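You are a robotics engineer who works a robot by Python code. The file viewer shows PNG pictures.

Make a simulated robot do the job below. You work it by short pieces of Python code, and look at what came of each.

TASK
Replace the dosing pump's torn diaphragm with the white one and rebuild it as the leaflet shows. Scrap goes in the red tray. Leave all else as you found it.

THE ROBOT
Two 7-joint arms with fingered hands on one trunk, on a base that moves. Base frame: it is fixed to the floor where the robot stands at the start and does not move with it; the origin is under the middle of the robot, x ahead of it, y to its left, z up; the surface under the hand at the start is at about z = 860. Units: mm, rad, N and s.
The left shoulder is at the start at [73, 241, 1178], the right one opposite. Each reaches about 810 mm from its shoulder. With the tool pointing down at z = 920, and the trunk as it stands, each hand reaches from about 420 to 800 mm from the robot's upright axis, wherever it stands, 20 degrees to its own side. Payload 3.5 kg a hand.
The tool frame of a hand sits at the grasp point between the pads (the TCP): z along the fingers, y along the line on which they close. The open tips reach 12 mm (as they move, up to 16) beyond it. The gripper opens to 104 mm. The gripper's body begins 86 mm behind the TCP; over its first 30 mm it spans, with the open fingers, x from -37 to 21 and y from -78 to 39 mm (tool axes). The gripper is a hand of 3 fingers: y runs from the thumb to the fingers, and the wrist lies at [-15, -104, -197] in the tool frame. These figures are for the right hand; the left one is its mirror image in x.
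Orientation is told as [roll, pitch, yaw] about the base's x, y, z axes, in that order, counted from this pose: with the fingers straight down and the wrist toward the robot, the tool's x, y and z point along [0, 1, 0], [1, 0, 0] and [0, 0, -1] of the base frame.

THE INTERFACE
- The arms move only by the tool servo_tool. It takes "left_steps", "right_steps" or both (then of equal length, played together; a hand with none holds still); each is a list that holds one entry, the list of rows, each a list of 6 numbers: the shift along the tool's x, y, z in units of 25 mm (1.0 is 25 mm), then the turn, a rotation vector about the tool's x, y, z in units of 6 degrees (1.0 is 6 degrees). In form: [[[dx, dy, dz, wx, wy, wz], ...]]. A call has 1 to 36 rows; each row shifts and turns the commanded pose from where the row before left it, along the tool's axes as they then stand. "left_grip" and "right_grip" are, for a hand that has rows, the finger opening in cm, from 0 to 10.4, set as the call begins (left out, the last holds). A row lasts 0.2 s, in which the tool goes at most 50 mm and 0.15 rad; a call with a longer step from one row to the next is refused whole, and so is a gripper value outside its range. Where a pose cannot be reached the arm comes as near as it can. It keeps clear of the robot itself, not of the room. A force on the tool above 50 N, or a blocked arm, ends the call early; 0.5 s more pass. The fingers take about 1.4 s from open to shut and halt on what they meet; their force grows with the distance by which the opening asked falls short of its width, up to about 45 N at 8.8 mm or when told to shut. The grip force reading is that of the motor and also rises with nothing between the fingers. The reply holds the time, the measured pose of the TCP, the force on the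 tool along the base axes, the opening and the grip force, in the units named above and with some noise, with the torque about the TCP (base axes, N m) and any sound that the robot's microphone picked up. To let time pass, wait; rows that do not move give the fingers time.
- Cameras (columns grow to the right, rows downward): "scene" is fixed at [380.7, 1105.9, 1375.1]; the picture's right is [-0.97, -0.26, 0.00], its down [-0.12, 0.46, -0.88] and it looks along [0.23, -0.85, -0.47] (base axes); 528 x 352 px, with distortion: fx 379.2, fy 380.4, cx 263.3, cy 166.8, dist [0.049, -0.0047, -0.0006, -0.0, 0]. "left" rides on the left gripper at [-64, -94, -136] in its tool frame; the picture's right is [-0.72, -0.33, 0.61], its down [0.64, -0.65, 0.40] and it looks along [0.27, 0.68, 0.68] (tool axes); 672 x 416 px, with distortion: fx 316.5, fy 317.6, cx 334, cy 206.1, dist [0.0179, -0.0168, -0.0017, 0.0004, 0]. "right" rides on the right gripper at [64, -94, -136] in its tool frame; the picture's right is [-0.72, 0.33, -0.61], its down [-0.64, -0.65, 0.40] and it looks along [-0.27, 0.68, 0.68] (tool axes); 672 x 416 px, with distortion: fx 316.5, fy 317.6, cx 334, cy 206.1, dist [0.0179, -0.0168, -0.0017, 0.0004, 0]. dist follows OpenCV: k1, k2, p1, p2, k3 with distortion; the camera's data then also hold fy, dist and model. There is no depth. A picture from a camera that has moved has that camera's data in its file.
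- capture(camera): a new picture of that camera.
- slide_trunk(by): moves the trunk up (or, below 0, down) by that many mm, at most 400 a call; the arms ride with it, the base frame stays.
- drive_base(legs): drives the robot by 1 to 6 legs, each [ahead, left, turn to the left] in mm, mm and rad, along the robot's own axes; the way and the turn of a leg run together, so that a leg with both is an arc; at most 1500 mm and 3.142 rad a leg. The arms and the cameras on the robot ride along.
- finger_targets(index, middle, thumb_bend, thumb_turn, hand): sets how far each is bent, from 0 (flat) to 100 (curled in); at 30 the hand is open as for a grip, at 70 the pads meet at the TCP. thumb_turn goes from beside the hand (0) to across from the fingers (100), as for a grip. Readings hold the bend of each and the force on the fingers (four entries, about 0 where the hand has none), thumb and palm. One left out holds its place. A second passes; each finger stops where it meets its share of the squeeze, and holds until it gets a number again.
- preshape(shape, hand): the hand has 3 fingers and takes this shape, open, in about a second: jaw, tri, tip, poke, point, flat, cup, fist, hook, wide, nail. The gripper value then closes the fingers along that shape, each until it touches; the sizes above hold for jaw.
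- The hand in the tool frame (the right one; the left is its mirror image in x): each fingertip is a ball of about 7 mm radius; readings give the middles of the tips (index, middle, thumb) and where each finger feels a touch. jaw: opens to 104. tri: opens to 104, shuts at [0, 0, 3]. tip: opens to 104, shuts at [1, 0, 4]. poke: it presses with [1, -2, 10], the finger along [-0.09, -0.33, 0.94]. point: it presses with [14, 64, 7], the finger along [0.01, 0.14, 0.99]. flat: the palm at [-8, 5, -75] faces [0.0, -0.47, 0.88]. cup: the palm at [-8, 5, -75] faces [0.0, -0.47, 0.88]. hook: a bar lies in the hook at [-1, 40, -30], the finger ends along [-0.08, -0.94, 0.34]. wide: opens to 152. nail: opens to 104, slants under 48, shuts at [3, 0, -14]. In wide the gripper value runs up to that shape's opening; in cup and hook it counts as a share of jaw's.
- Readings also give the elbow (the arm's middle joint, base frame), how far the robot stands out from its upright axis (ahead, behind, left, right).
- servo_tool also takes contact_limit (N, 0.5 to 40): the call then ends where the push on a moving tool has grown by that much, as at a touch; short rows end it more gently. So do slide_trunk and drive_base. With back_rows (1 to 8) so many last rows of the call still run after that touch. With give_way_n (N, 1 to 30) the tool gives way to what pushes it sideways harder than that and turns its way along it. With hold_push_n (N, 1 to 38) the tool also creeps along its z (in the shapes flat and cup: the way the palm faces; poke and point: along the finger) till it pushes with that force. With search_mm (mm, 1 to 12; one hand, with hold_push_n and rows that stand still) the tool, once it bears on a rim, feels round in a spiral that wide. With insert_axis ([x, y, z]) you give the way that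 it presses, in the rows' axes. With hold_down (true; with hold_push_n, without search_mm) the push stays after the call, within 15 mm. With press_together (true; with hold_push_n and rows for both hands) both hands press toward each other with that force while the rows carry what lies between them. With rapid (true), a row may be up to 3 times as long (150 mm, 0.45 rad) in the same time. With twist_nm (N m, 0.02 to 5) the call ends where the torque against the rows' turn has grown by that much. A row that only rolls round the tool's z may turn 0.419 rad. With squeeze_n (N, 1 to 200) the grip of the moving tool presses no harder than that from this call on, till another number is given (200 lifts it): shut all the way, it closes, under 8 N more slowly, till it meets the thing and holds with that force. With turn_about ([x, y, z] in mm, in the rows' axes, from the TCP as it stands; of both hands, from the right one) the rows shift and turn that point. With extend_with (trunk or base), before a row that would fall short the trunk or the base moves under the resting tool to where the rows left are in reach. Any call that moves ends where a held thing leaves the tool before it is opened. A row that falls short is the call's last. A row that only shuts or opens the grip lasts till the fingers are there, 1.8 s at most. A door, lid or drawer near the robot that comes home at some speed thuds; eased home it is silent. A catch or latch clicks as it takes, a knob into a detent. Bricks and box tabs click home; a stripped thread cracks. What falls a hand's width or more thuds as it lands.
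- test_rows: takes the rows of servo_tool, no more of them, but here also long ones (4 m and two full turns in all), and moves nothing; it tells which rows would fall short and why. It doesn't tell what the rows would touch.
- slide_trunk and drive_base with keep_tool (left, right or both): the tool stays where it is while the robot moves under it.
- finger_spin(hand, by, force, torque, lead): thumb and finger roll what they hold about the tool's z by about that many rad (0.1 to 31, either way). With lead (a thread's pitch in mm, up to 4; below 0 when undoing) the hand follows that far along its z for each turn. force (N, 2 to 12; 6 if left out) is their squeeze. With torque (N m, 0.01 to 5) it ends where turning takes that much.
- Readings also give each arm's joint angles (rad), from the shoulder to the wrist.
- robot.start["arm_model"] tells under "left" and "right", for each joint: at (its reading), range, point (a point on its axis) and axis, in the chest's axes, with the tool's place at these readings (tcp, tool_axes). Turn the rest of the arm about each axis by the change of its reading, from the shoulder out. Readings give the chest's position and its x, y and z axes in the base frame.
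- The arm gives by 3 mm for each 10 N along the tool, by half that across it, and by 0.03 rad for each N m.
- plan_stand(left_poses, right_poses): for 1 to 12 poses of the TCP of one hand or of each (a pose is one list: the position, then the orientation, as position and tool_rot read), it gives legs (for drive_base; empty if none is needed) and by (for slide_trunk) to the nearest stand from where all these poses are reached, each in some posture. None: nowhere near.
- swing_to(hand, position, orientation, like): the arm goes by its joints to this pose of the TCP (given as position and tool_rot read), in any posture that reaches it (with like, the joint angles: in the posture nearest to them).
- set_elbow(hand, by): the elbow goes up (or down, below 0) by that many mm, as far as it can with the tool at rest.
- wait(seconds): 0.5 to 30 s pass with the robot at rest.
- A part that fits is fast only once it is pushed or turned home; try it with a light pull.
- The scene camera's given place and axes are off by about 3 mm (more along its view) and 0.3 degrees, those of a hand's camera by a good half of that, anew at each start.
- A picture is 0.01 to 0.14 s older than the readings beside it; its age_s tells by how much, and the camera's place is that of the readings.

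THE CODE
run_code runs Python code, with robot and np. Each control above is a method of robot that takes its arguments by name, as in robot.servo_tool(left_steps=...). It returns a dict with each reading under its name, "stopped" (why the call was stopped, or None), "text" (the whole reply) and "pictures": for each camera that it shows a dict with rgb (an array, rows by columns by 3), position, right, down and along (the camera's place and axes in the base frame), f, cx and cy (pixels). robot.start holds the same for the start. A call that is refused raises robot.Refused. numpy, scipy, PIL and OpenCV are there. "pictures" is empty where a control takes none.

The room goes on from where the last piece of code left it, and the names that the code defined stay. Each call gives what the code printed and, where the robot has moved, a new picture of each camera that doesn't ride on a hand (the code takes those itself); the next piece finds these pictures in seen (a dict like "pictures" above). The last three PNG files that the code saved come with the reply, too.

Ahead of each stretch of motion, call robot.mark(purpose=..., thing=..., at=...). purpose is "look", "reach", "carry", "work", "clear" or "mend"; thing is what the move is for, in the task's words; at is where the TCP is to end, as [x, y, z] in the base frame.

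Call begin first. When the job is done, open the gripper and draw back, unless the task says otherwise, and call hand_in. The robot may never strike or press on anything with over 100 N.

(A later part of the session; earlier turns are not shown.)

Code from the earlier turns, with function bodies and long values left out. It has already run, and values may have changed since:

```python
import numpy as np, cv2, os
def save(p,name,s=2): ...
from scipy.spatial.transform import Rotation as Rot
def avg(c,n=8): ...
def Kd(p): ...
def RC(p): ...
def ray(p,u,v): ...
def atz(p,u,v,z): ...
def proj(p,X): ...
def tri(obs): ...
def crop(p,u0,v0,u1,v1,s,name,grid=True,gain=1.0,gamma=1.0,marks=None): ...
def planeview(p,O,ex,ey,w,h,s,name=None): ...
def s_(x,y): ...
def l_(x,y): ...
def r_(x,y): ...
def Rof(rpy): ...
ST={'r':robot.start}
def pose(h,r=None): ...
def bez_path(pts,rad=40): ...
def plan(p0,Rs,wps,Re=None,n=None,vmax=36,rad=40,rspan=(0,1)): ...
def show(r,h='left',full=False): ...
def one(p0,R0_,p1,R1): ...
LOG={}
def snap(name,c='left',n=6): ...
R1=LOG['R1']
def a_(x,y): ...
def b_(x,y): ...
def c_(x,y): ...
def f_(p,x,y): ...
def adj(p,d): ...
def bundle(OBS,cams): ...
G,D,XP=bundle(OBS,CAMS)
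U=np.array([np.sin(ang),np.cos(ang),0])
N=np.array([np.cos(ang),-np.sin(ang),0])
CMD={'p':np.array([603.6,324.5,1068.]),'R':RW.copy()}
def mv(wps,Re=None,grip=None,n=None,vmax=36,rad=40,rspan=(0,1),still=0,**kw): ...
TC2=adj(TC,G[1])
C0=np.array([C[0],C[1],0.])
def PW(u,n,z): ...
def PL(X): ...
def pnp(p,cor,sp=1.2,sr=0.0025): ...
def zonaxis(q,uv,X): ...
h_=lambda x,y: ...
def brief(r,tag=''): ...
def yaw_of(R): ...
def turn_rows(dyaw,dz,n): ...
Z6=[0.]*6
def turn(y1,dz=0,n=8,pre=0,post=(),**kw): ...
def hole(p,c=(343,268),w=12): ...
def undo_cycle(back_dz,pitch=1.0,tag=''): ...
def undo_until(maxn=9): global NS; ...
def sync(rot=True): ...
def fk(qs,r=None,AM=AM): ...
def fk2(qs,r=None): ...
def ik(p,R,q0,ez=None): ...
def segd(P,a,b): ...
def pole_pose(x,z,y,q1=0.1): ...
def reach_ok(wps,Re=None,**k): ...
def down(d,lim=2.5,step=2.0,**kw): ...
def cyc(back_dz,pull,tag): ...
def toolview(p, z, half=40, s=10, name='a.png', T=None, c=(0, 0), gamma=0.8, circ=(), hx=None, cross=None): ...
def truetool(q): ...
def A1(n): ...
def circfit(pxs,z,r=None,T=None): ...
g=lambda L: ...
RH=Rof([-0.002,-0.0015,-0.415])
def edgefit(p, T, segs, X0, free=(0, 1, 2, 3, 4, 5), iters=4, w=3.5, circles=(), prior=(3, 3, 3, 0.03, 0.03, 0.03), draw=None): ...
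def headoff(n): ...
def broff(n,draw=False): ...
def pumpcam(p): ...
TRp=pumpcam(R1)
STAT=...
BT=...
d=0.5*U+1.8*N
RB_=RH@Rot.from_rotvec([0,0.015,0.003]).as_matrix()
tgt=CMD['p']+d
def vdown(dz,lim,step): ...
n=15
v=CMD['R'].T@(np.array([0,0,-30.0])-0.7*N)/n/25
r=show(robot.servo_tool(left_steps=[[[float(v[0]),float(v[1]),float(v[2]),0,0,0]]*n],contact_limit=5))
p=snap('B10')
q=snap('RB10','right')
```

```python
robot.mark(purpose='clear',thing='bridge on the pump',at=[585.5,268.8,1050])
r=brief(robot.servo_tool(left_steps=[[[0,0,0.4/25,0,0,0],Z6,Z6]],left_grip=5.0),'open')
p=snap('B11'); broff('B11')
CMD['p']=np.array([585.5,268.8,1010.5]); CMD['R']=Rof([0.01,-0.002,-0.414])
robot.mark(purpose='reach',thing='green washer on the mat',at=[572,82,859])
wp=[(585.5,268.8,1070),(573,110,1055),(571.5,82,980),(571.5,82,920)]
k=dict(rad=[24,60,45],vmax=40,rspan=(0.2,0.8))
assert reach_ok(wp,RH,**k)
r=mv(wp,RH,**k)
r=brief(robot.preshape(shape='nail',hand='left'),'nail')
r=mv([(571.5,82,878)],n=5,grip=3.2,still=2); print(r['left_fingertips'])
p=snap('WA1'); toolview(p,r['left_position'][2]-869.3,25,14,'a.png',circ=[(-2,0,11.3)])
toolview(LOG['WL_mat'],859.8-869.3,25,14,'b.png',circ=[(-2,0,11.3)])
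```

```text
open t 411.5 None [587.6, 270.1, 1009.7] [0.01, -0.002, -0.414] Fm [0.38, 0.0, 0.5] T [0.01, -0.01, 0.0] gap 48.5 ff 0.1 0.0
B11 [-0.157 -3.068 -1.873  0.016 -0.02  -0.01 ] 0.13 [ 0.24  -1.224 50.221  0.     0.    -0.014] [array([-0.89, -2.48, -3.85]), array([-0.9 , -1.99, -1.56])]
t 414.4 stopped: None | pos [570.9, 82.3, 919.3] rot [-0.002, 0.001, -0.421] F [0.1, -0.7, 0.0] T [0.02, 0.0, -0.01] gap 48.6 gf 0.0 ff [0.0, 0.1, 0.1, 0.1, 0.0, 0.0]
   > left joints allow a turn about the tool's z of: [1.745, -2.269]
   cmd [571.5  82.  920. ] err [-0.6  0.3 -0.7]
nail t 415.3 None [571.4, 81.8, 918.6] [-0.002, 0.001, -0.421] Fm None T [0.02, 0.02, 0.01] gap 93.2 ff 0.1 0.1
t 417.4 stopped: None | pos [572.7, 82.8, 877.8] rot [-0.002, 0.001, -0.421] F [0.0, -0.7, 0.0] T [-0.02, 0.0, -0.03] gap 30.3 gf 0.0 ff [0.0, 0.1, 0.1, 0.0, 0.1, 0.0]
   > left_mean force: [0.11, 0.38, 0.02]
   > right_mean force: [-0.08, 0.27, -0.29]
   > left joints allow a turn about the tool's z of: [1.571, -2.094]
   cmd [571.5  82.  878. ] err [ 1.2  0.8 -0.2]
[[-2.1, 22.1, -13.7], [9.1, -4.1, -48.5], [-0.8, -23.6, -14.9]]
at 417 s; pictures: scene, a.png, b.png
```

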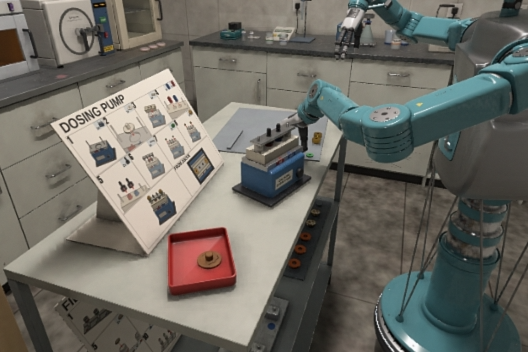

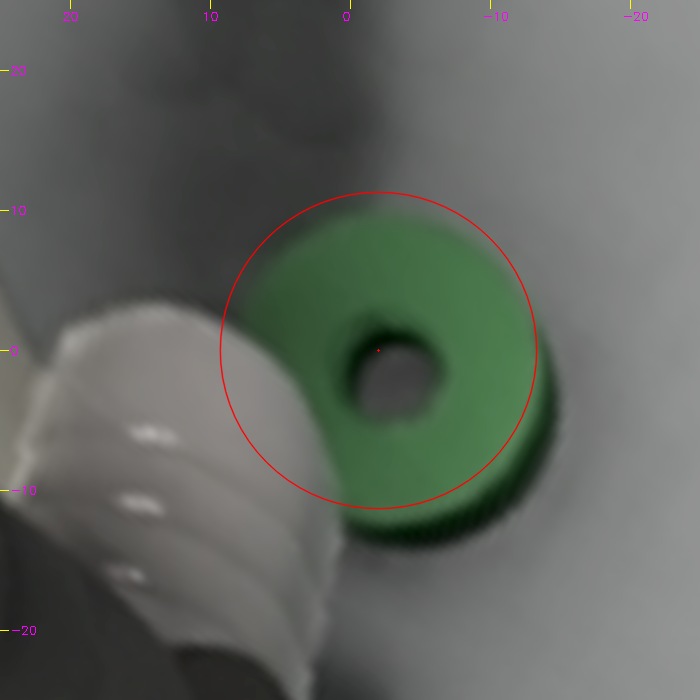

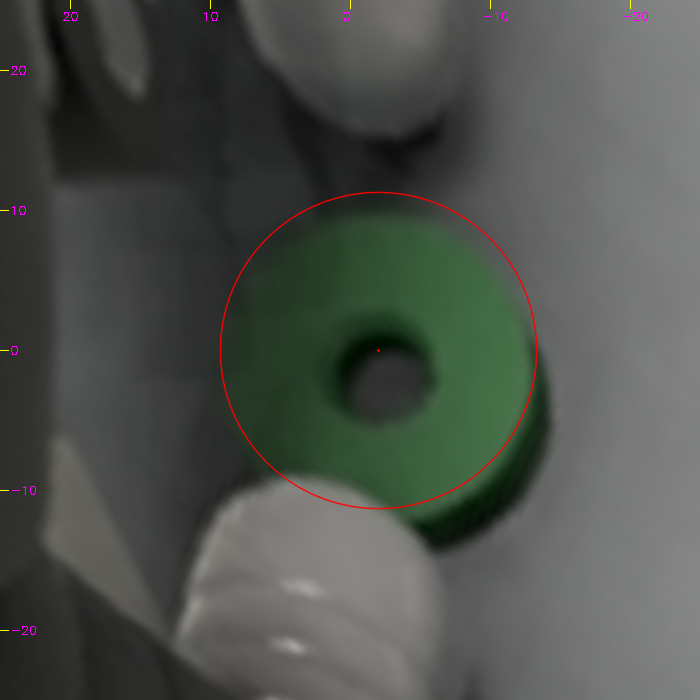

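```python
def pinch_washer(x,y,tag):
    mv([(x,y,864.5)],n=3)
    r=down(10,lim=2.0,step=1.5)
    r=show(robot.servo_tool(left_steps=[[Z6]*3],left_grip=0,squeeze_n=5,hold_push_n=2.5)); print(r['left_fingertips'])
    p=snap(tag+'a'); crop(p,280,200,400,340,6,'b.png',gamma=0.8)
    CMD['p']=np.array([x,y,r['left_position'][2]])
    return r
r=pinch_washer(570.5,81.8,'WA2')
```

```text
t 418.4 stopped: None | pos [570.5, 83.1, 862.4] rot [-0.002, 0.001, -0.421] F [-0.7, -0.1, 0.6] T [0.0, -0.01, 0.02] gap 32.0 gf 0.0 ff [0.0, 0.0, 0.0, 0.1, 0.1, 0.0]
   > left joints allow a turn about the tool's z of: [1.571, -2.094]
   cmd [570.5  81.8 864.5] err [ 0.   1.3 -2.1]
t 420.1 stopped: stopped in row 6 (left hand): the force on the tool changed by as much as was asked; the commanded pose now lies on the row's line, as far along as the tool got | pos [570.9, 82.2, 858.0] rot [-0.002, -0.001, -0.421] F [-0.3, 0.2, 1.5] T [-0.03, -0.02, 0.04] gap 32.1 gf 0.1 ff [0.8, 0.1, 0.1, 0.0, 0.1, 0.0]
   > left_touch: [[-5.4, 18.9, -7.6], -, -]
   > left joints allow a turn about the tool's z of: [1.571, -2.094]
   > stopped in row 6 (left hand): the force on the tool changed by as much as was asked; the commanded pose now lies on the row's line, as far along as the tool got
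t 421.9 stopped: None | pos [570.5, 82.8, 860.6] rot [-0.002, -0.001, -0.421] F [-0.6, 0.4, 3.9] T [0.01, 0.01, -0.04] gap 15.6 gf 5.1 ff [6.5, 0.0, 0.0, 0.0, 6.9, 0.0]
   > left_mean force: [-0.1, 0.48, 2.82]
   > left_touch: [[-1.4, 9.7, -8.8], -, [-4.4, -12.5, -8.9]]
   > right_mean force: [-0.22, -0.08, 0.11]
   > left joints allow a turn about the tool's z of: [1.571, -2.094]
[[-2.8, 15.1, -13.1], [9.2, -4.4, -54.2], [-3.1, -17.4, -14.7]]
at 422 s; pictures: scene, b.png
```

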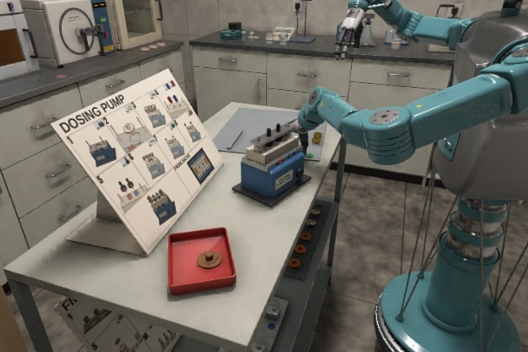

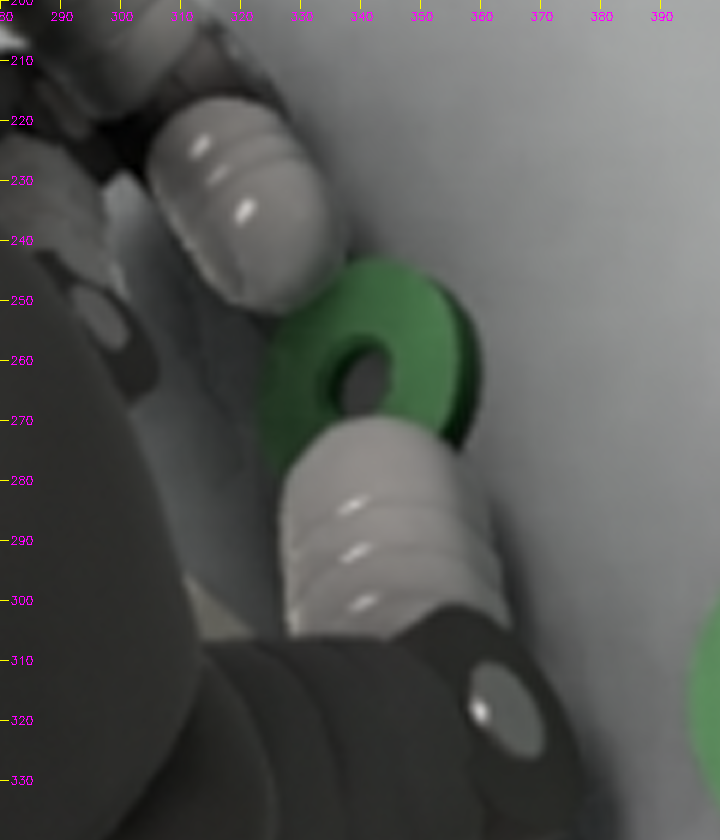

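```python
CMD['R']=Rof([-0.002,0.0,-0.421]); CMD['p'][2]=859
robot.mark(purpose='carry',thing='green washer onto the left stud',at=[609.3,324.8,1003.5])
mv([CMD['p']+[0,0,16]],n=2)
wp=[(570.5,82,975),(575,140,1058),(609.3,324.8,1060),(609.3,324.8,1023)]
k=dict(rad=[45,50,26],vmax=34)
if ST['r']['left_finger forces'][0]>1.5 and reach_ok(wp,RH,**k):
    r=mv(wp,RH,still=2,**k)
    p=snap('WA3'); crop(p,290,200,430,340,7,'a.png',gamma=0.8)
    q=snap('RWA3','right'); crop(q,340,0,410,70,12,'c.png',gamma=0.8)
```

```text
t 422.9 stopped: stopped in row 2 (left hand): the held thing left the tool; the commanded pose is now the measured one | pos [570.8, 81.7, 869.5] rot [-0.002, 0.001, -0.421] F [-0.1, 0.7, -0.2] T [-0.03, -0.01, 0.02] gap 4.5 gf 0.2 ff [0.0, 0.0, 0.0, 0.0, 0.0, 0.0]
   > left joints allow a turn about the tool's z of: [1.571, -2.094]
   > stopped in row 2 (left hand): the held thing left the tool; the commanded pose is now the measured one
   cmd [570.8  81.7 869.5] err [0. 0. 0.]
at 423 s; pictures: scene
```

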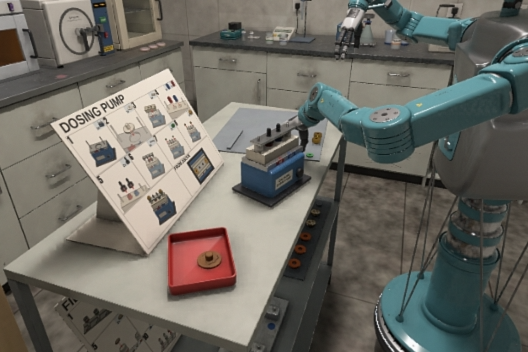

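```python
p=snap('WA4'); crop(p,270,190,420,340,6,'a.png',gamma=0.8); print(ST['r']['text'])
toolview(p,ST['r']['left_position'][2]-869.3,30,12,'b.png',circ=[(-2,0,11.3)])
```

```text
t: 422.9
left_position: [570.8, 81.7, 869.5]
left_tool_rot: [-0.002, 0.001, -0.421]
left_wrist_force: [-0.1, 0.7, -0.2]
left_ft_torque: [-0.03, -0.01, 0.02]
left_finger_gap: 4.5
left_finger_force: 0.2
left_shape: nail
left_bend: [75.0, 93.0, 50.0, 100.0]
left_finger forces: [0.0, 0.0, 0.0, 0.0, 0.0, 0.0]
left_fingertips: [[-4.5, 6.9, -14.2], [9.1, -3.6, -48.2], [-3.6, -10.6, -14.5]]
left_joint angles: [1.332, 0.543, -1.407, 1.651, 0.805, -1.063, 0.78]
left_elbow: [327.4, 373.3, 1079.3]
right_position: [451.1, -229.5, 1108.4]
right_tool_rot: [-0.002, -0.003, 1.203]
right_wrist_force: [-0.2, 0.0, 0.3]
right_ft_torque: [-0.02, 0.04, -0.01]
right_finger_gap: 103.5
right_finger_force: 0.0
right_shape: jaw
right_bend: [30.0, 30.0, 30.0, 97.0]
right_finger forces: [0.0, 0.1, 0.0, 0.0, 0.0, 0.1]
right_fingertips: [[7.0, 58.0, 3.2], [-10.5, 59.8, 3.4], [0.7, -58.7, 2.7]]
right_joint angles: [1.503, 1.033, -0.848, 1.888, 1.855, -1.499, -0.318]
right_elbow: [246.8, -486.7, 1161.4]
left joints allow a turn about the tool's z of: [1.571, -2.094]
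trunk travel left (down, up): [-276.0, 478.0]
robot x, y, heading: [1.0, -2.2, 0.001]
stands out: [619.0, 240.0, 439.0, 564.0]
chest position: [52.5, 0.6, 1181.7]
chest axes: [[0.9891, 0.0, -0.1476], [0.0, 1.0, 0.0], [0.1476, 0.0, 0.9891]]
stopped in row 2 (left hand): the held thing left the tool; the commanded pose is now the measured one
at 423 s; pictures: a.png, b.png
```

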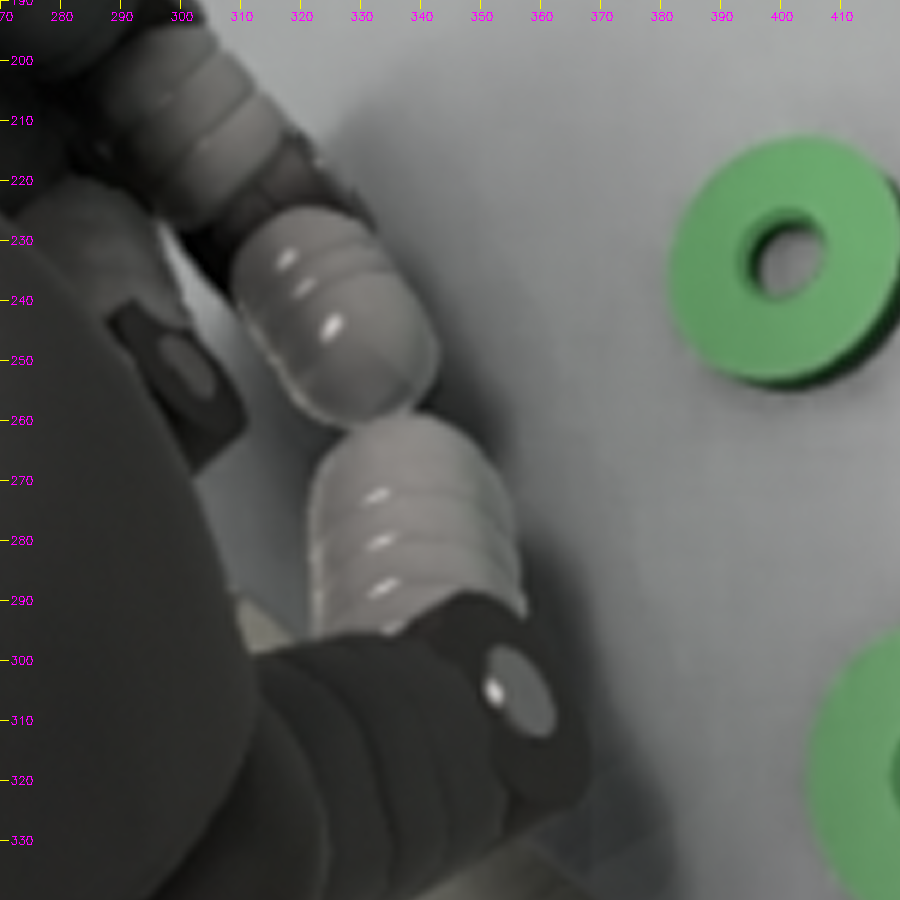

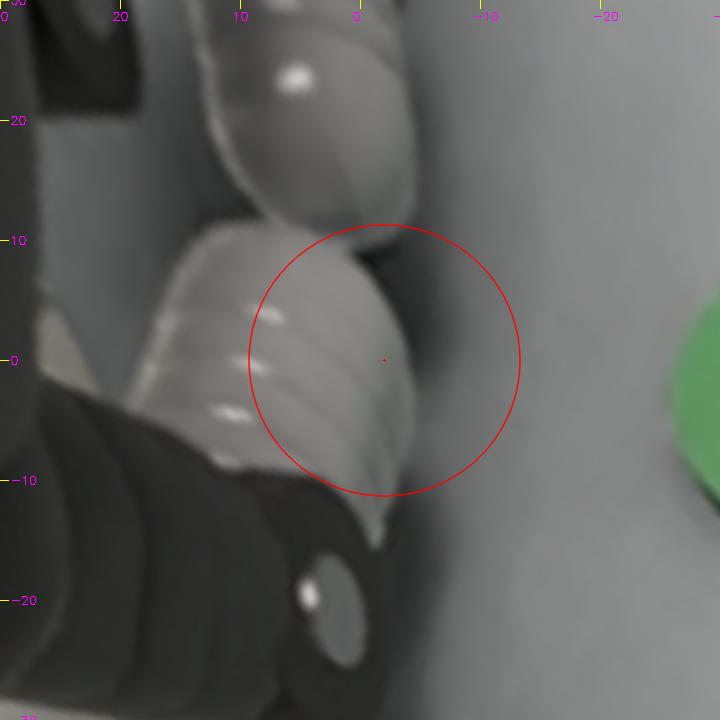

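```python
z=ST['r']['left_position'][2]-869.3
w=atz(TC2,270+786/6,190+254/6,z); print(w)
t,R=pose('left'); tgt=t+R@np.array([w[0]+1.0,w[1]+0.3,0]); print(tgt)
robot.mark(purpose='mend',thing='green washer that slipped on the mat',at=[tgt[0],tgt[1],859])
r=mv([(tgt[0],tgt[1],870)],n=5,grip=3.1,still=2); print(r['left_fingertips'])
p=snap('WA5'); toolview(p,r['left_position'][2]-869.3,25,14,'a.png',circ=[(-1,0,11.3)])
for n,zz,nm in [('W5',-10.3,'b.png'),('WA2a',-9.8,'c.png')]: toolview(LOG[n],zz,25,14,nm,circ=[(-1,0,11.3)])
```

```text
[-37.4055  -3.4456   0.2   ]
[553.0512  49.759  869.576 ]
t 424.5 stopped: None | pos [551.4, 51.7, 870.3] rot [-0.002, 0.001, -0.421] F [-0.8, 0.3, -0.9] T [0.0, 0.0, -0.03] gap 30.8 gf 0.0 ff [0.0, 0.1, 0.0, 0.0, 0.0, 0.0]
   > left_mean force: [0.03, -0.24, 0.17]
   > right_mean force: [-0.22, -0.51, -0.07]
   > left joints allow a turn about the tool's z of: [1.745, -2.094]
   cmd [553.1  49.8 870. ] err [-1.7  1.9  0.3]
[[-2.2, 23.5, -14.6], [8.6, -4.3, -46.6], [-2.0, -23.1, -14.7]]
at 425 s; pictures: scene, a.png, b.png, c.png
```

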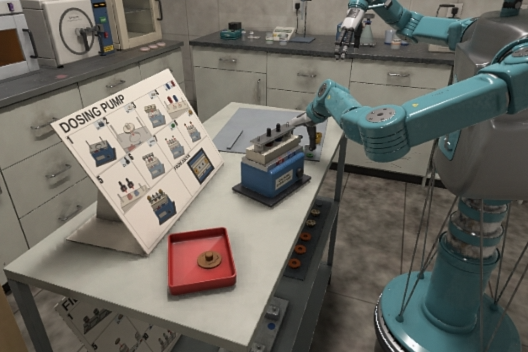

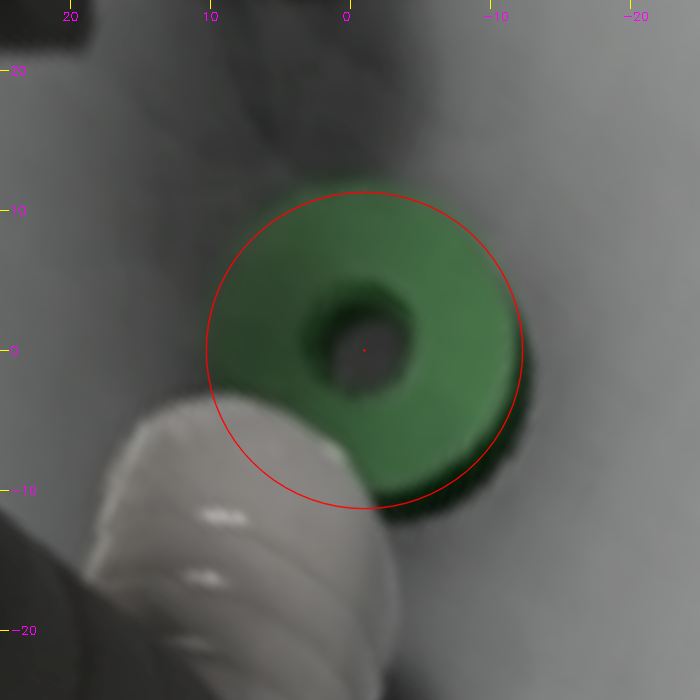

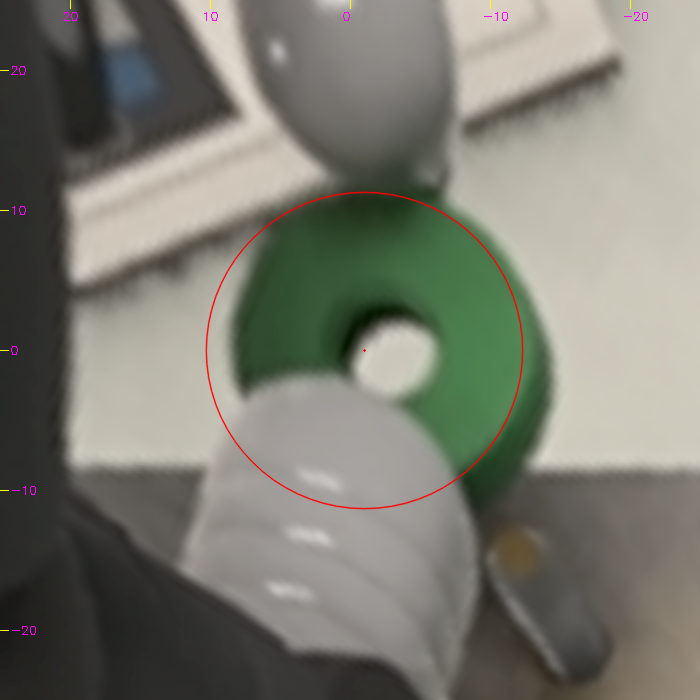

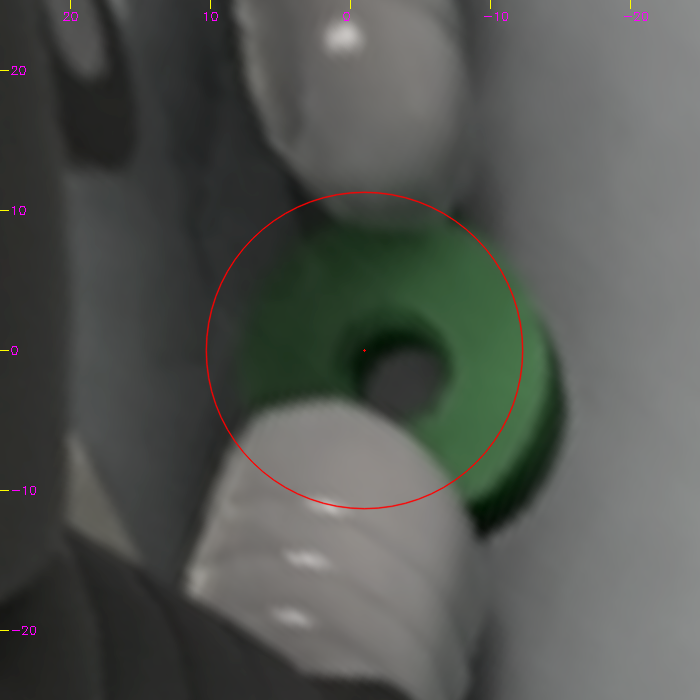

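```python
def pinch_washer(x,y,tag):
    mv([(x,y,864.0)],n=2)
    r=down(10,lim=2.0,step=1.5)
    r=show(robot.servo_tool(left_steps=[[Z6]*3],left_grip=0,squeeze_n=3,hold_push_n=1.5)); print(r['left_fingertips'])
    r=show(robot.servo_tool(left_steps=[[Z6]*3])); print(r['left_fingertips'])
    p=snap(tag+'a'); toolview(p,-10,25,14,'b.png',circ=[(-1,0,11.3)])
    CMD['p']=np.array([x,y,r['left_position'][2]])
    return r
r=pinch_washer(553.6,49.5,'WA6')
```

```text
t 425.3 stopped: None | pos [552.7, 51.1, 863.6] rot [-0.002, 0.001, -0.419] F [-0.6, 0.5, -0.4] T [0.0, 0.04, 0.02] gap 30.8 gf 0.1 ff [0.0, 0.0, 0.0, 0.0, 0.0, 0.1]
   > left joints allow a turn about the tool's z of: [1.745, -2.094]
   cmd [553.6  49.5 864. ] err [-0.9  1.6 -0.4]
t 426.9 stopped: stopped in row 6 (left hand): the force on the tool changed by as much as was asked; the commanded pose now lies on the row's line, as far along as the tool got | pos [553.9, 49.6, 858.4] rot [-0.002, 0.001, -0.421] F [0.5, -0.4, 0.3] T [0.0, -0.04, 0.03] gap 30.8 gf 0.2 ff [0.2, 0.1, 0.1, 0.0, 0.1, 0.0]
   > left joints allow a turn about the tool's z of: [1.745, -2.094]
   > stopped in row 6 (left hand): the force on the tool changed by as much as was asked; the commanded pose now lies on the row's line, as far along as the tool got
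t 428.5 stopped: None | pos [553.3, 50.3, 859.0] rot [-0.002, -0.001, -0.421] F [-0.2, 1.0, 3.0] T [-0.02, 0.01, 0.0] gap 13.6 gf 2.9 ff [4.5, 0.0, 0.0, 0.0, 5.0, 0.0]
   > left_mean force: [-0.19, 0.09, 1.41]
   > left_touch: [[-1.2, 8.4, -7.4], -, [-0.5, -11.4, -7.8]]
   > right_mean force: [0.05, 0.17, 0.37]
   > left joints allow a turn about the tool's z of: [1.745, -2.094]
[[-3.2, 13.8, -12.8], [8.8, -4.1, -52.2], [-3.1, -17.2, -14.3]]
t 429.2 stopped: None | pos [553.2, 50.3, 859.0] rot [-0.002, -0.001, -0.421] F [0.1, 0.4, 3.3] T [-0.02, 0.01, 0.0] gap 13.6 gf 3.3 ff [4.8, 0.0, 0.0, 0.0, 5.3, 0.0]
   > left_mean force: [-0.37, 0.22, 2.7]
   > left_touch: [[-1.0, 8.8, -8.5], -, [-1.3, -10.7, -7.6]]
   > right_mean force: [-0.14, 0.22, 0.06]
   > left joints allow a turn about the tool's z of: [1.745, -2.094]
[[-3.2, 13.8, -12.8], [8.8, -4.1, -52.2], [-3.1, -17.2, -14.3]]
at 429 s; pictures: scene, b.png
```

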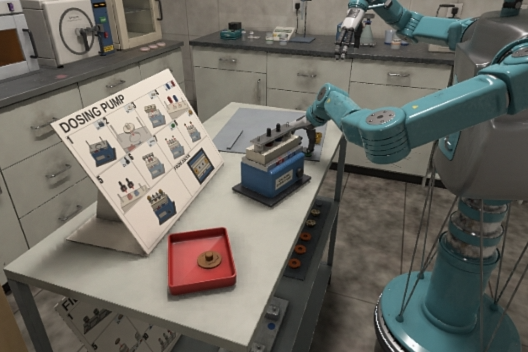

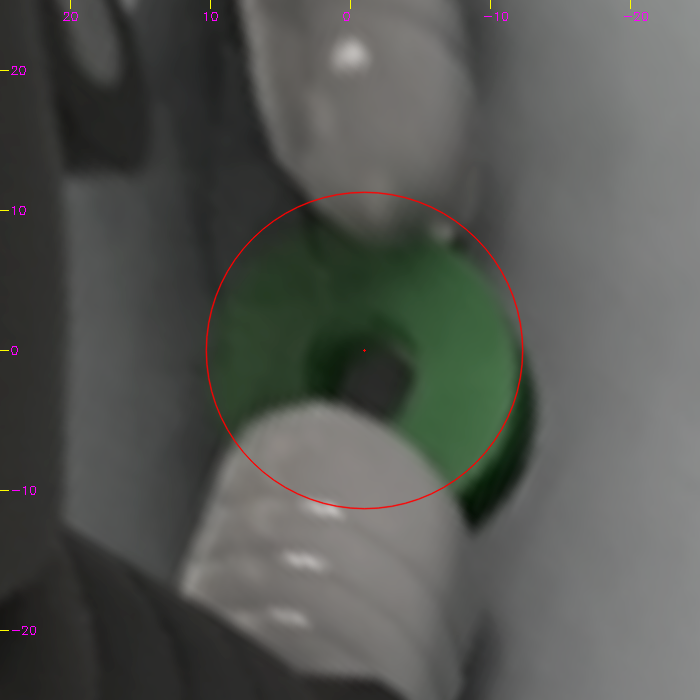

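```python
r=mv([CMD['p']+[0,0,14]],n=4,still=2); print(r['left_fingertips'])
p=snap('WA7'); toolview(p,-10,25,14,'b.png',circ=[(-1,0,11.3)])
```

```text
t 430.5 stopped: None | pos [553.0, 49.1, 872.0] rot [-0.002, 0.001, -0.421] F [0.3, 0.7, -0.2] T [0.0, 0.0, -0.02] gap 13.2 gf 2.4 ff [3.5, 0.0, 0.0, 0.0, 3.4, 0.0]
   > left_mean force: [-0.14, -0.24, 0.16]
   > left_touch: [[0.4, 9.1, -7.3], -, [1.4, -11.7, -7.2]]
   > right_mean force: [-0.12, -0.24, 0.38]
   > left joints allow a turn about the tool's z of: [1.745, -2.094]
   cmd [553.6  49.5 873. ] err [-0.6 -0.4 -1. ]
[[-3.2, 13.8, -12.8], [8.8, -4.1, -52.2], [-2.5, -16.9, -14.2]]
at 431 s; pictures: scene, b.png
```

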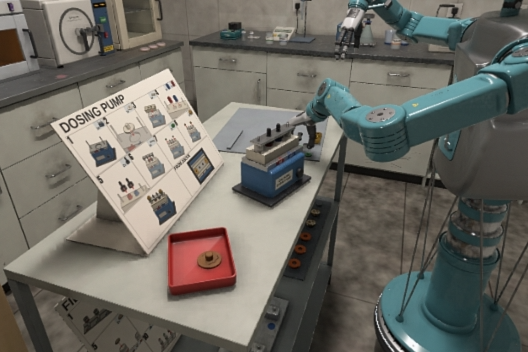

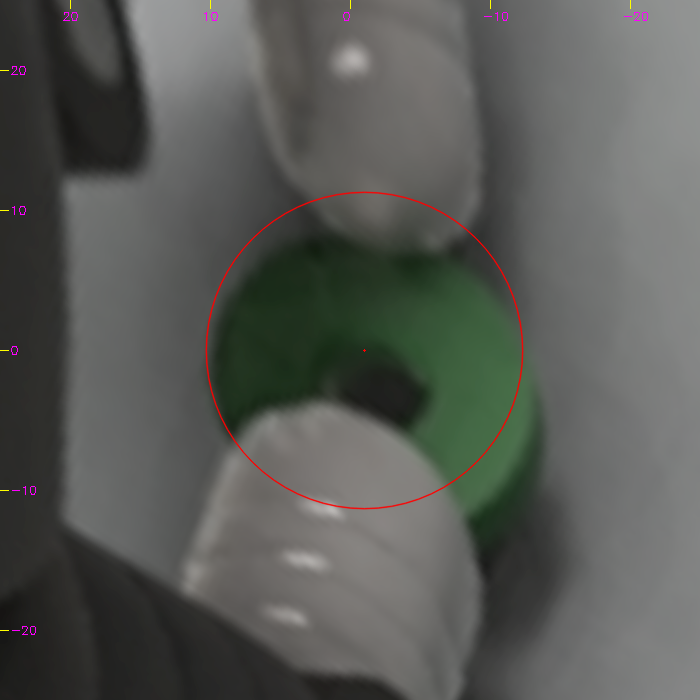

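```python
r=show(robot.wait(seconds=2)); print(r['left_fingertips'])
p=snap('WA8'); toolview(p,-10,25,14,'b.png',circ=[(-1,0,11.3)])
print(np.abs(LOG['WA8']['f32']-LOG['WA7']['f32'])[240:290,315:365].mean())
q=snap('RWA8','right'); uv=proj(adj(q,G[2]),[552,49,880])[0]; crop(q,uv[0]-40,uv[1]-40,uv[0]+40,uv[1]+40,10,'c.png',gamma=0.8)
```

```text
t 432.5 stopped: None | pos [553.1, 49.1, 871.9] rot [-0.002, 0.001, -0.421] F [0.0, 0.3, -0.4] T [-0.01, 0.08, -0.02] gap 13.2 gf 3.0 ff [3.6, 0.0, 0.0, 0.1, 3.4, 0.1]
   > left_mean force: [0.0, -0.09, 0.26]
   > left_touch: [[0.1, 9.1, -6.8], -, [1.3, -10.2, -7.3]]
   > right_mean force: [-0.09, 0.04, -0.09]
[[-3.2, 13.8, -12.8], [8.8, -4.1, -52.2], [-2.5, -16.9, -14.2]]
2.6417775
at 433 s; pictures: scene, b.png, c.png
```

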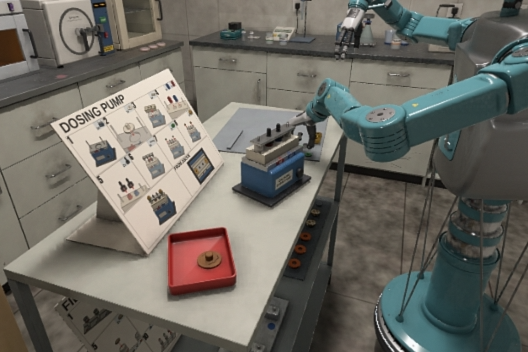

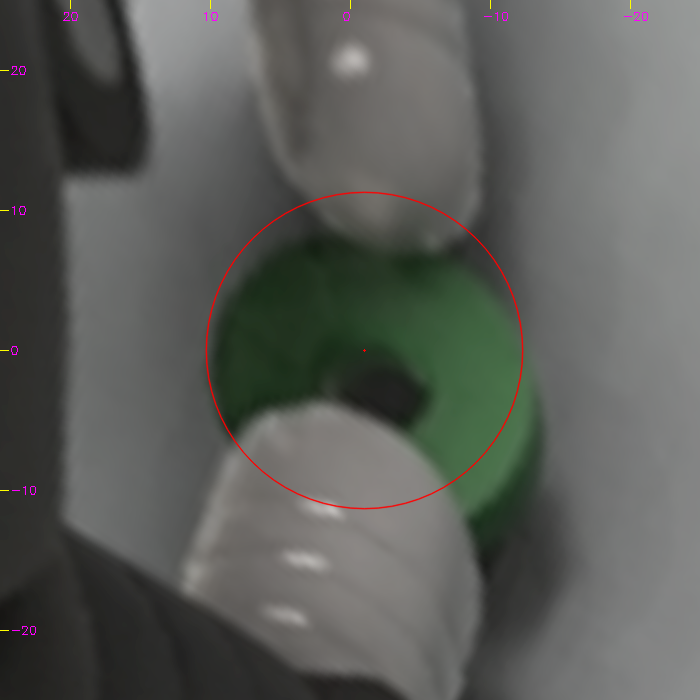

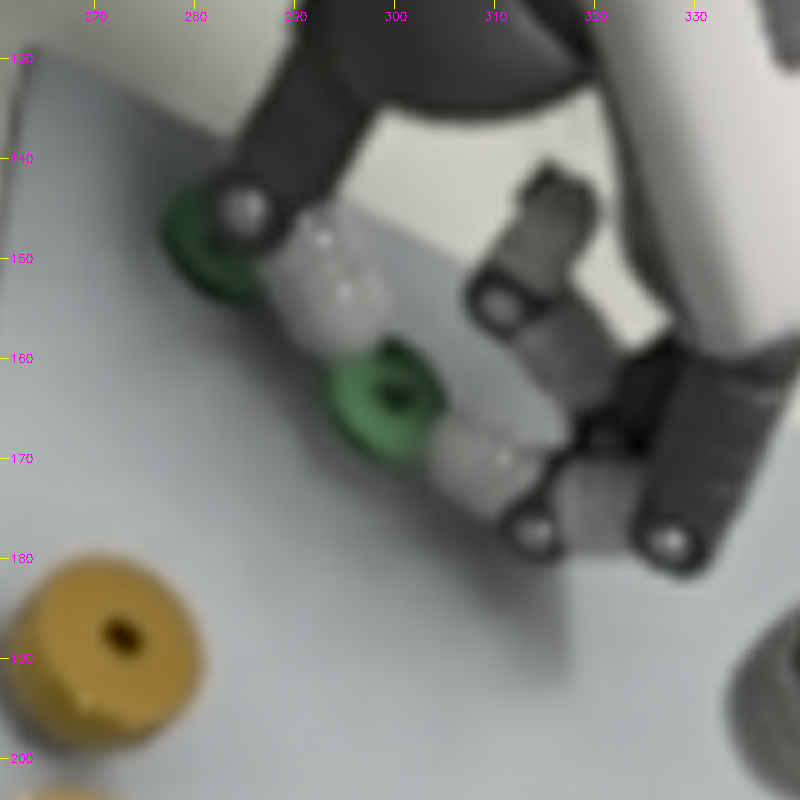

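```python
robot.mark(purpose='carry',thing='green washer onto the left stud',at=[609.3,323,1003.5])
wp=[(553.6,50,975),(570,135,1056),(609.3,323.0,1058),(609.3,323.0,1021)]
k=dict(rad=[45,50,26],vmax=30)
assert reach_ok(wp,RH,**k)
r=mv(wp,RH,still=2,**k)
p=snap('WA9'); crop(p,290,200,430,340,7,'a.png',gamma=0.8)
q=snap('RWA9','right'); crop(q,340,0,410,70,12,'c.png',gamma=0.8)
```

```text
t 437.4 stopped: None | pos [609.9, 322.9, 1020.5] rot [-0.004, 0.0, -0.416] F [0.5, -0.4, -0.3] T [0.01, 0.0, -0.01] gap 13.2 gf 2.9 ff [3.3, 0.0, 0.0, 0.1, 3.3, 0.0]
   > left_mean force: [-0.08, 0.46, -0.27]
   > left_touch: [[0.9, 9.8, -6.8], -, [0.5, -11.0, -7.0]]
   > right_mean force: [0.27, 0.03, 0.33]
   > left joints allow a turn about the tool's z of: [1.047, -2.443]
   cmd [ 609.3  323.  1021. ] err [ 0.6 -0.1 -0.5]
at 437 s; pictures: scene, a.png, c.png
```

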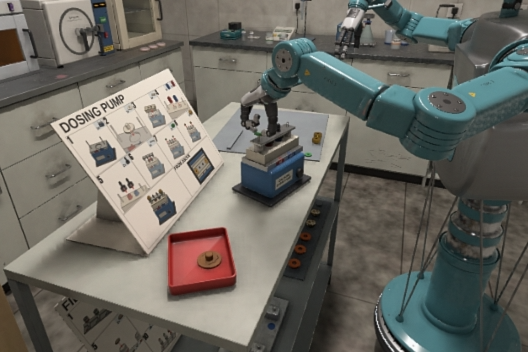

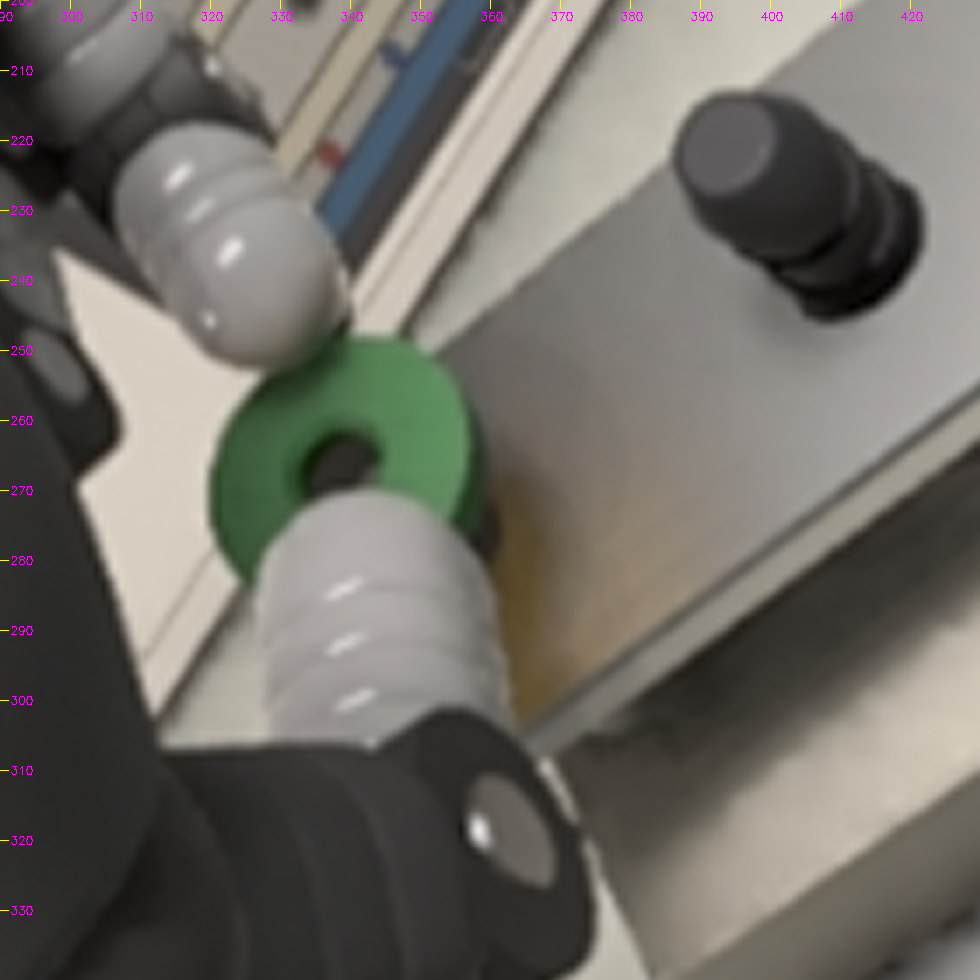

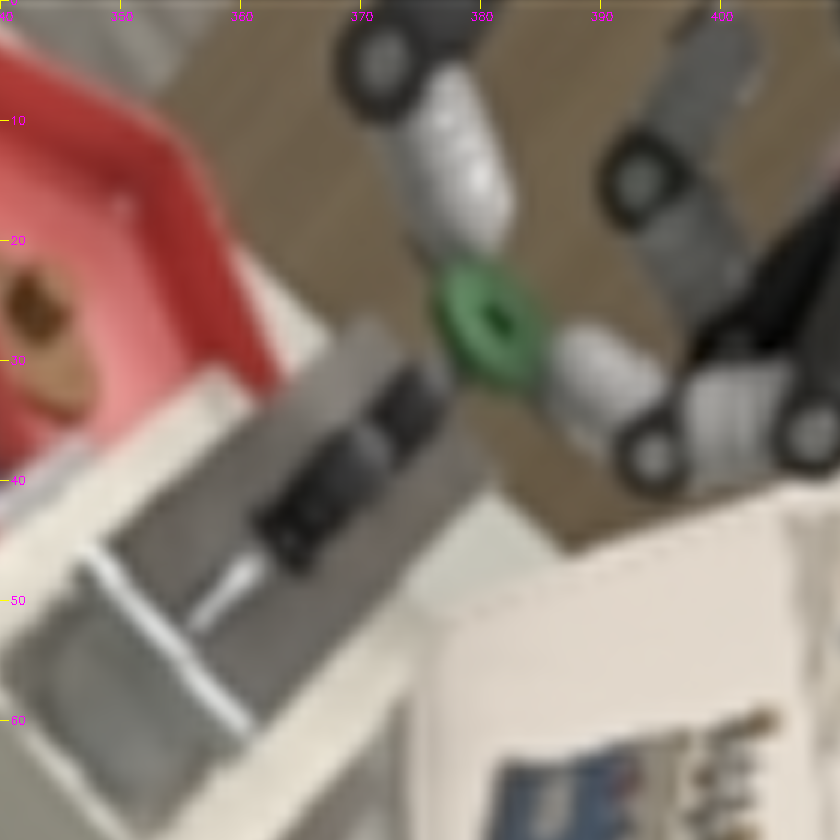

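```python
# pump frame: origin at deck middle, tool-like axes (z down)
PL_S=[((-5,16.3,-49.4),(48,16.3,-49.4),16),((5,-16.3,-45.2),(55,-16.3,-45.2),14),((-10,-29,-24.4),(60,-29,-24.4),16),((-30,-39.6,0),(60,-39.6,0),20),((74.3,-38,0),(74.3,-31,0),4),((71,-28,-24.4),(71,-20,-24.4),5),((-70,-14,-49.4),(-70,14,-49.4),8),((-71,-27,-24.4),(-71,-18,-24.4),5),((-74.3,-37,0),(-74.3,-24,0),5),((-66,16.3,-49.4),(-30,16.3,-49.4),8)]
PL_C=[((-19,-34.5,0),4,0,340,12),((19,-34.5,0),4,0,340,12)]
def pumpfit(n,segs=None,circ=None,draw=None,free=(0,1,2,5)):
    t,R=pose('left',LOG[n]['r']); Rw=np.array([U,N,[0,0,-1.]]).T
    X0=np.r_[R.T@(C0+[0,0,960.4]-t),Rot.from_matrix(R.T@Rw).as_rotvec()]; 
    y,e,o=edgefit(LOG[n],TC2,segs or PL_S,X0,circles=PL_C if circ is None else circ,free=free,draw=draw,w=4)
    Rp=Rot.from_rotvec(y[3:]).as_matrix(); st=[(Rp@[u,0,-61.6]+y[:3]) for u in (58,-58)]
    print(n,'prior',X0.round(3),'fit',y.round(3),round(e,2),round(o,2),'studs',[s.round(2) for s in st]); return st
s7=pumpfit('W7'); print('seen stud top in W7',atz(TC2,280+487/7,200+487/7,s7[0][2]).round(2))
s9=pumpfit('WA9',draw=(290,90,660,416,3.3,'a.png'))
for z in (-11,-9,-7.5): print(atz(TC2,290+333/7,200+470/7,z).round(2))
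toolview(LOG['WA9'],-9,25,14,'b.png',circ=[(s9[0][0],s9[0][1],3)])
```

```text
W7 prior [-60.339  -1.262  61.717   0.003   0.002  -0.001] fit [-59.713  -0.244  62.524   0.003   0.002   0.003] 0.3 0.94 studs [array([-1.84,  0.1 ,  0.81]), array([-117.84,   -0.22,    1.04])]
seen stud top in W7 [-2.26 -1.16  0.81]
WA9 prior [-58.363  -1.511  60.334  -0.      0.004  -0.002] fit [-57.852  -0.206  60.71   -0.      0.004  -0.007] 0.38 0.93 studs [array([-0.1 , -0.63, -1.12]), array([-116.1 ,    0.22,   -0.66])]
[ -2.07  -3.45 -11.  ]
[-1.05 -2.   -9.  ]
[-0.29 -0.91 -7.5 ]
at 437 s; pictures: a.png, b.png
```

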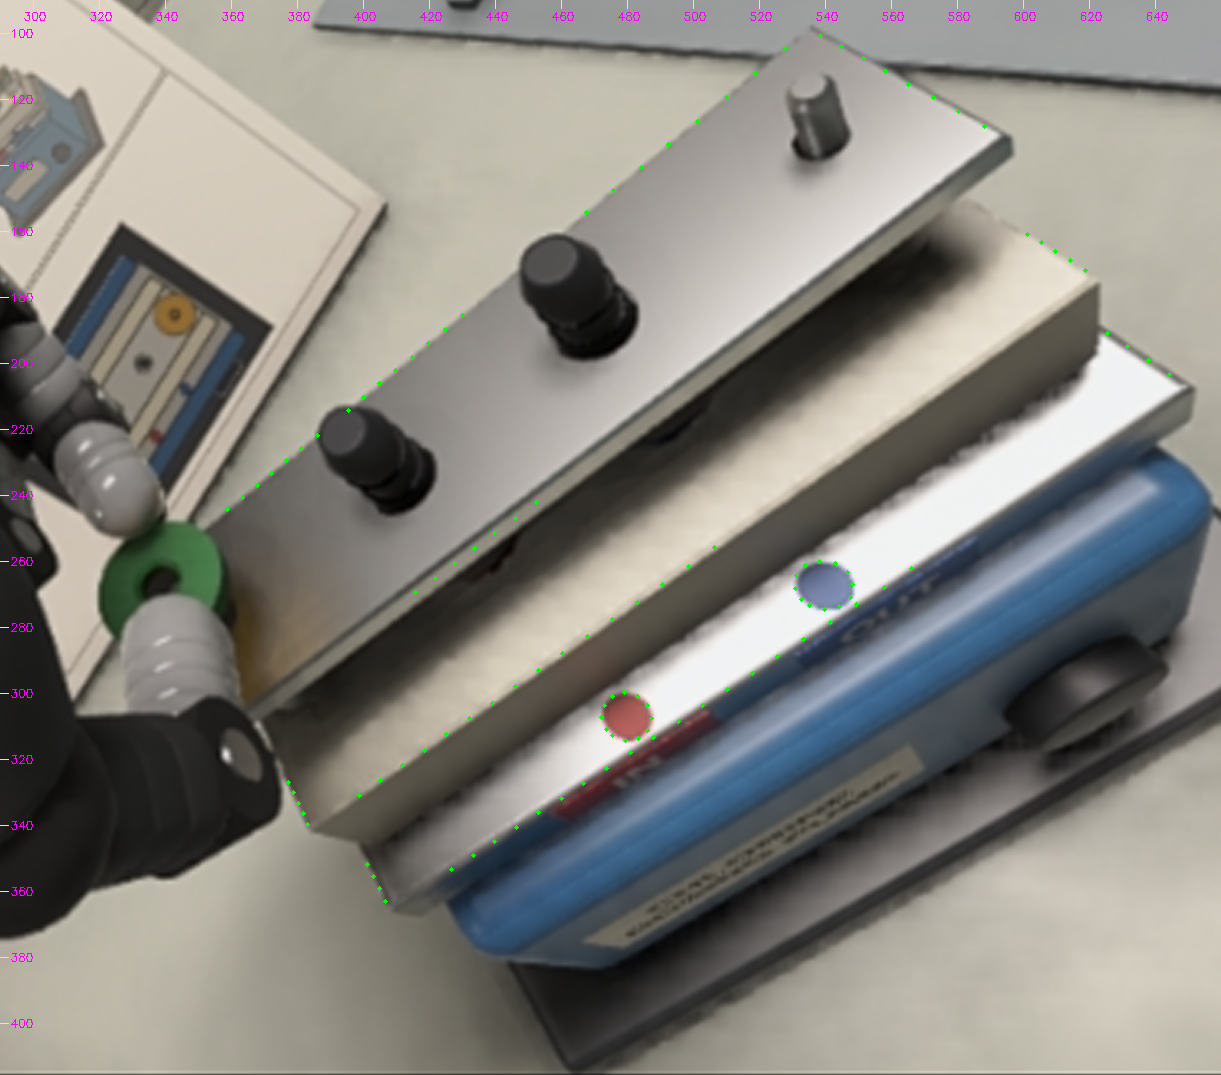

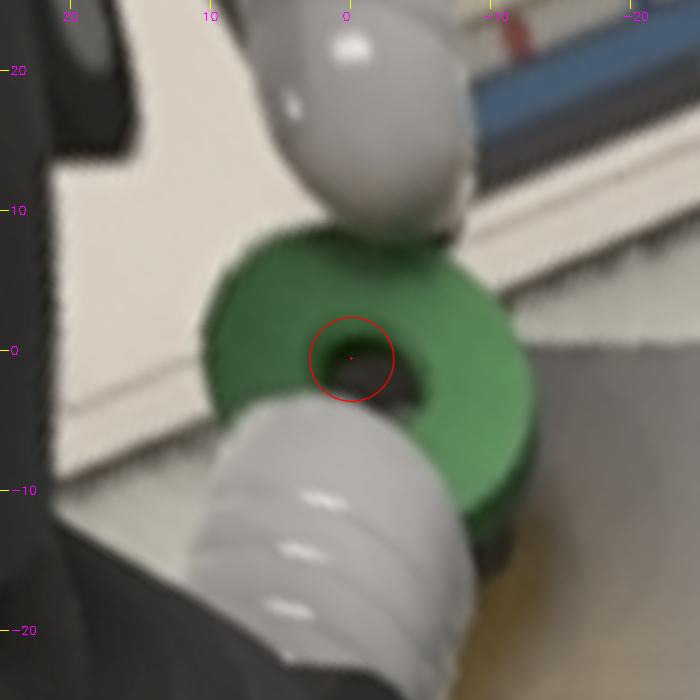

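```python
robot.mark(purpose='work',thing='green washer: down the left stud',at=[609.3,323,1003.5])
r=down(20,lim=1.5,step=1.25); print(r['left_fingertips'])
p=snap('WA10'); crop(p,290,200,430,340,7,'a.png',gamma=0.8)
q=snap('RWA10','right'); crop(q,340,0,410,70,12,'c.png',gamma=0.8)
```

```text
t 440.9 stopped: stopped in row 15 (left hand): the force on the tool changed by as much as was asked; the commanded pose now lies on the row's line, as far along as the tool got | pos [610.5, 323.8, 1006.1] rot [-0.004, 0.0, -0.415] F [-0.3, 0.1, 0.9] T [-0.01, 0.0, -0.01] gap 13.2 gf 2.6 ff [3.8, 0.1, 0.0, 0.1, 3.6, 0.0]
   > left_touch: [[-1.1, 9.2, -7.8], -, [-0.1, -11.8, -7.5]]
   > left joints allow a turn about the tool's z of: [1.047, -2.443]
   > stopped in row 15 (left hand): the force on the tool changed by as much as was asked; the commanded pose now lies on the row's line, as far along as the tool got
[[-2.8, 12.4, -12.7], [8.8, -4.1, -52.2], [-2.5, -16.7, -14.0]]
at 441 s; pictures: scene, a.png, c.png
```

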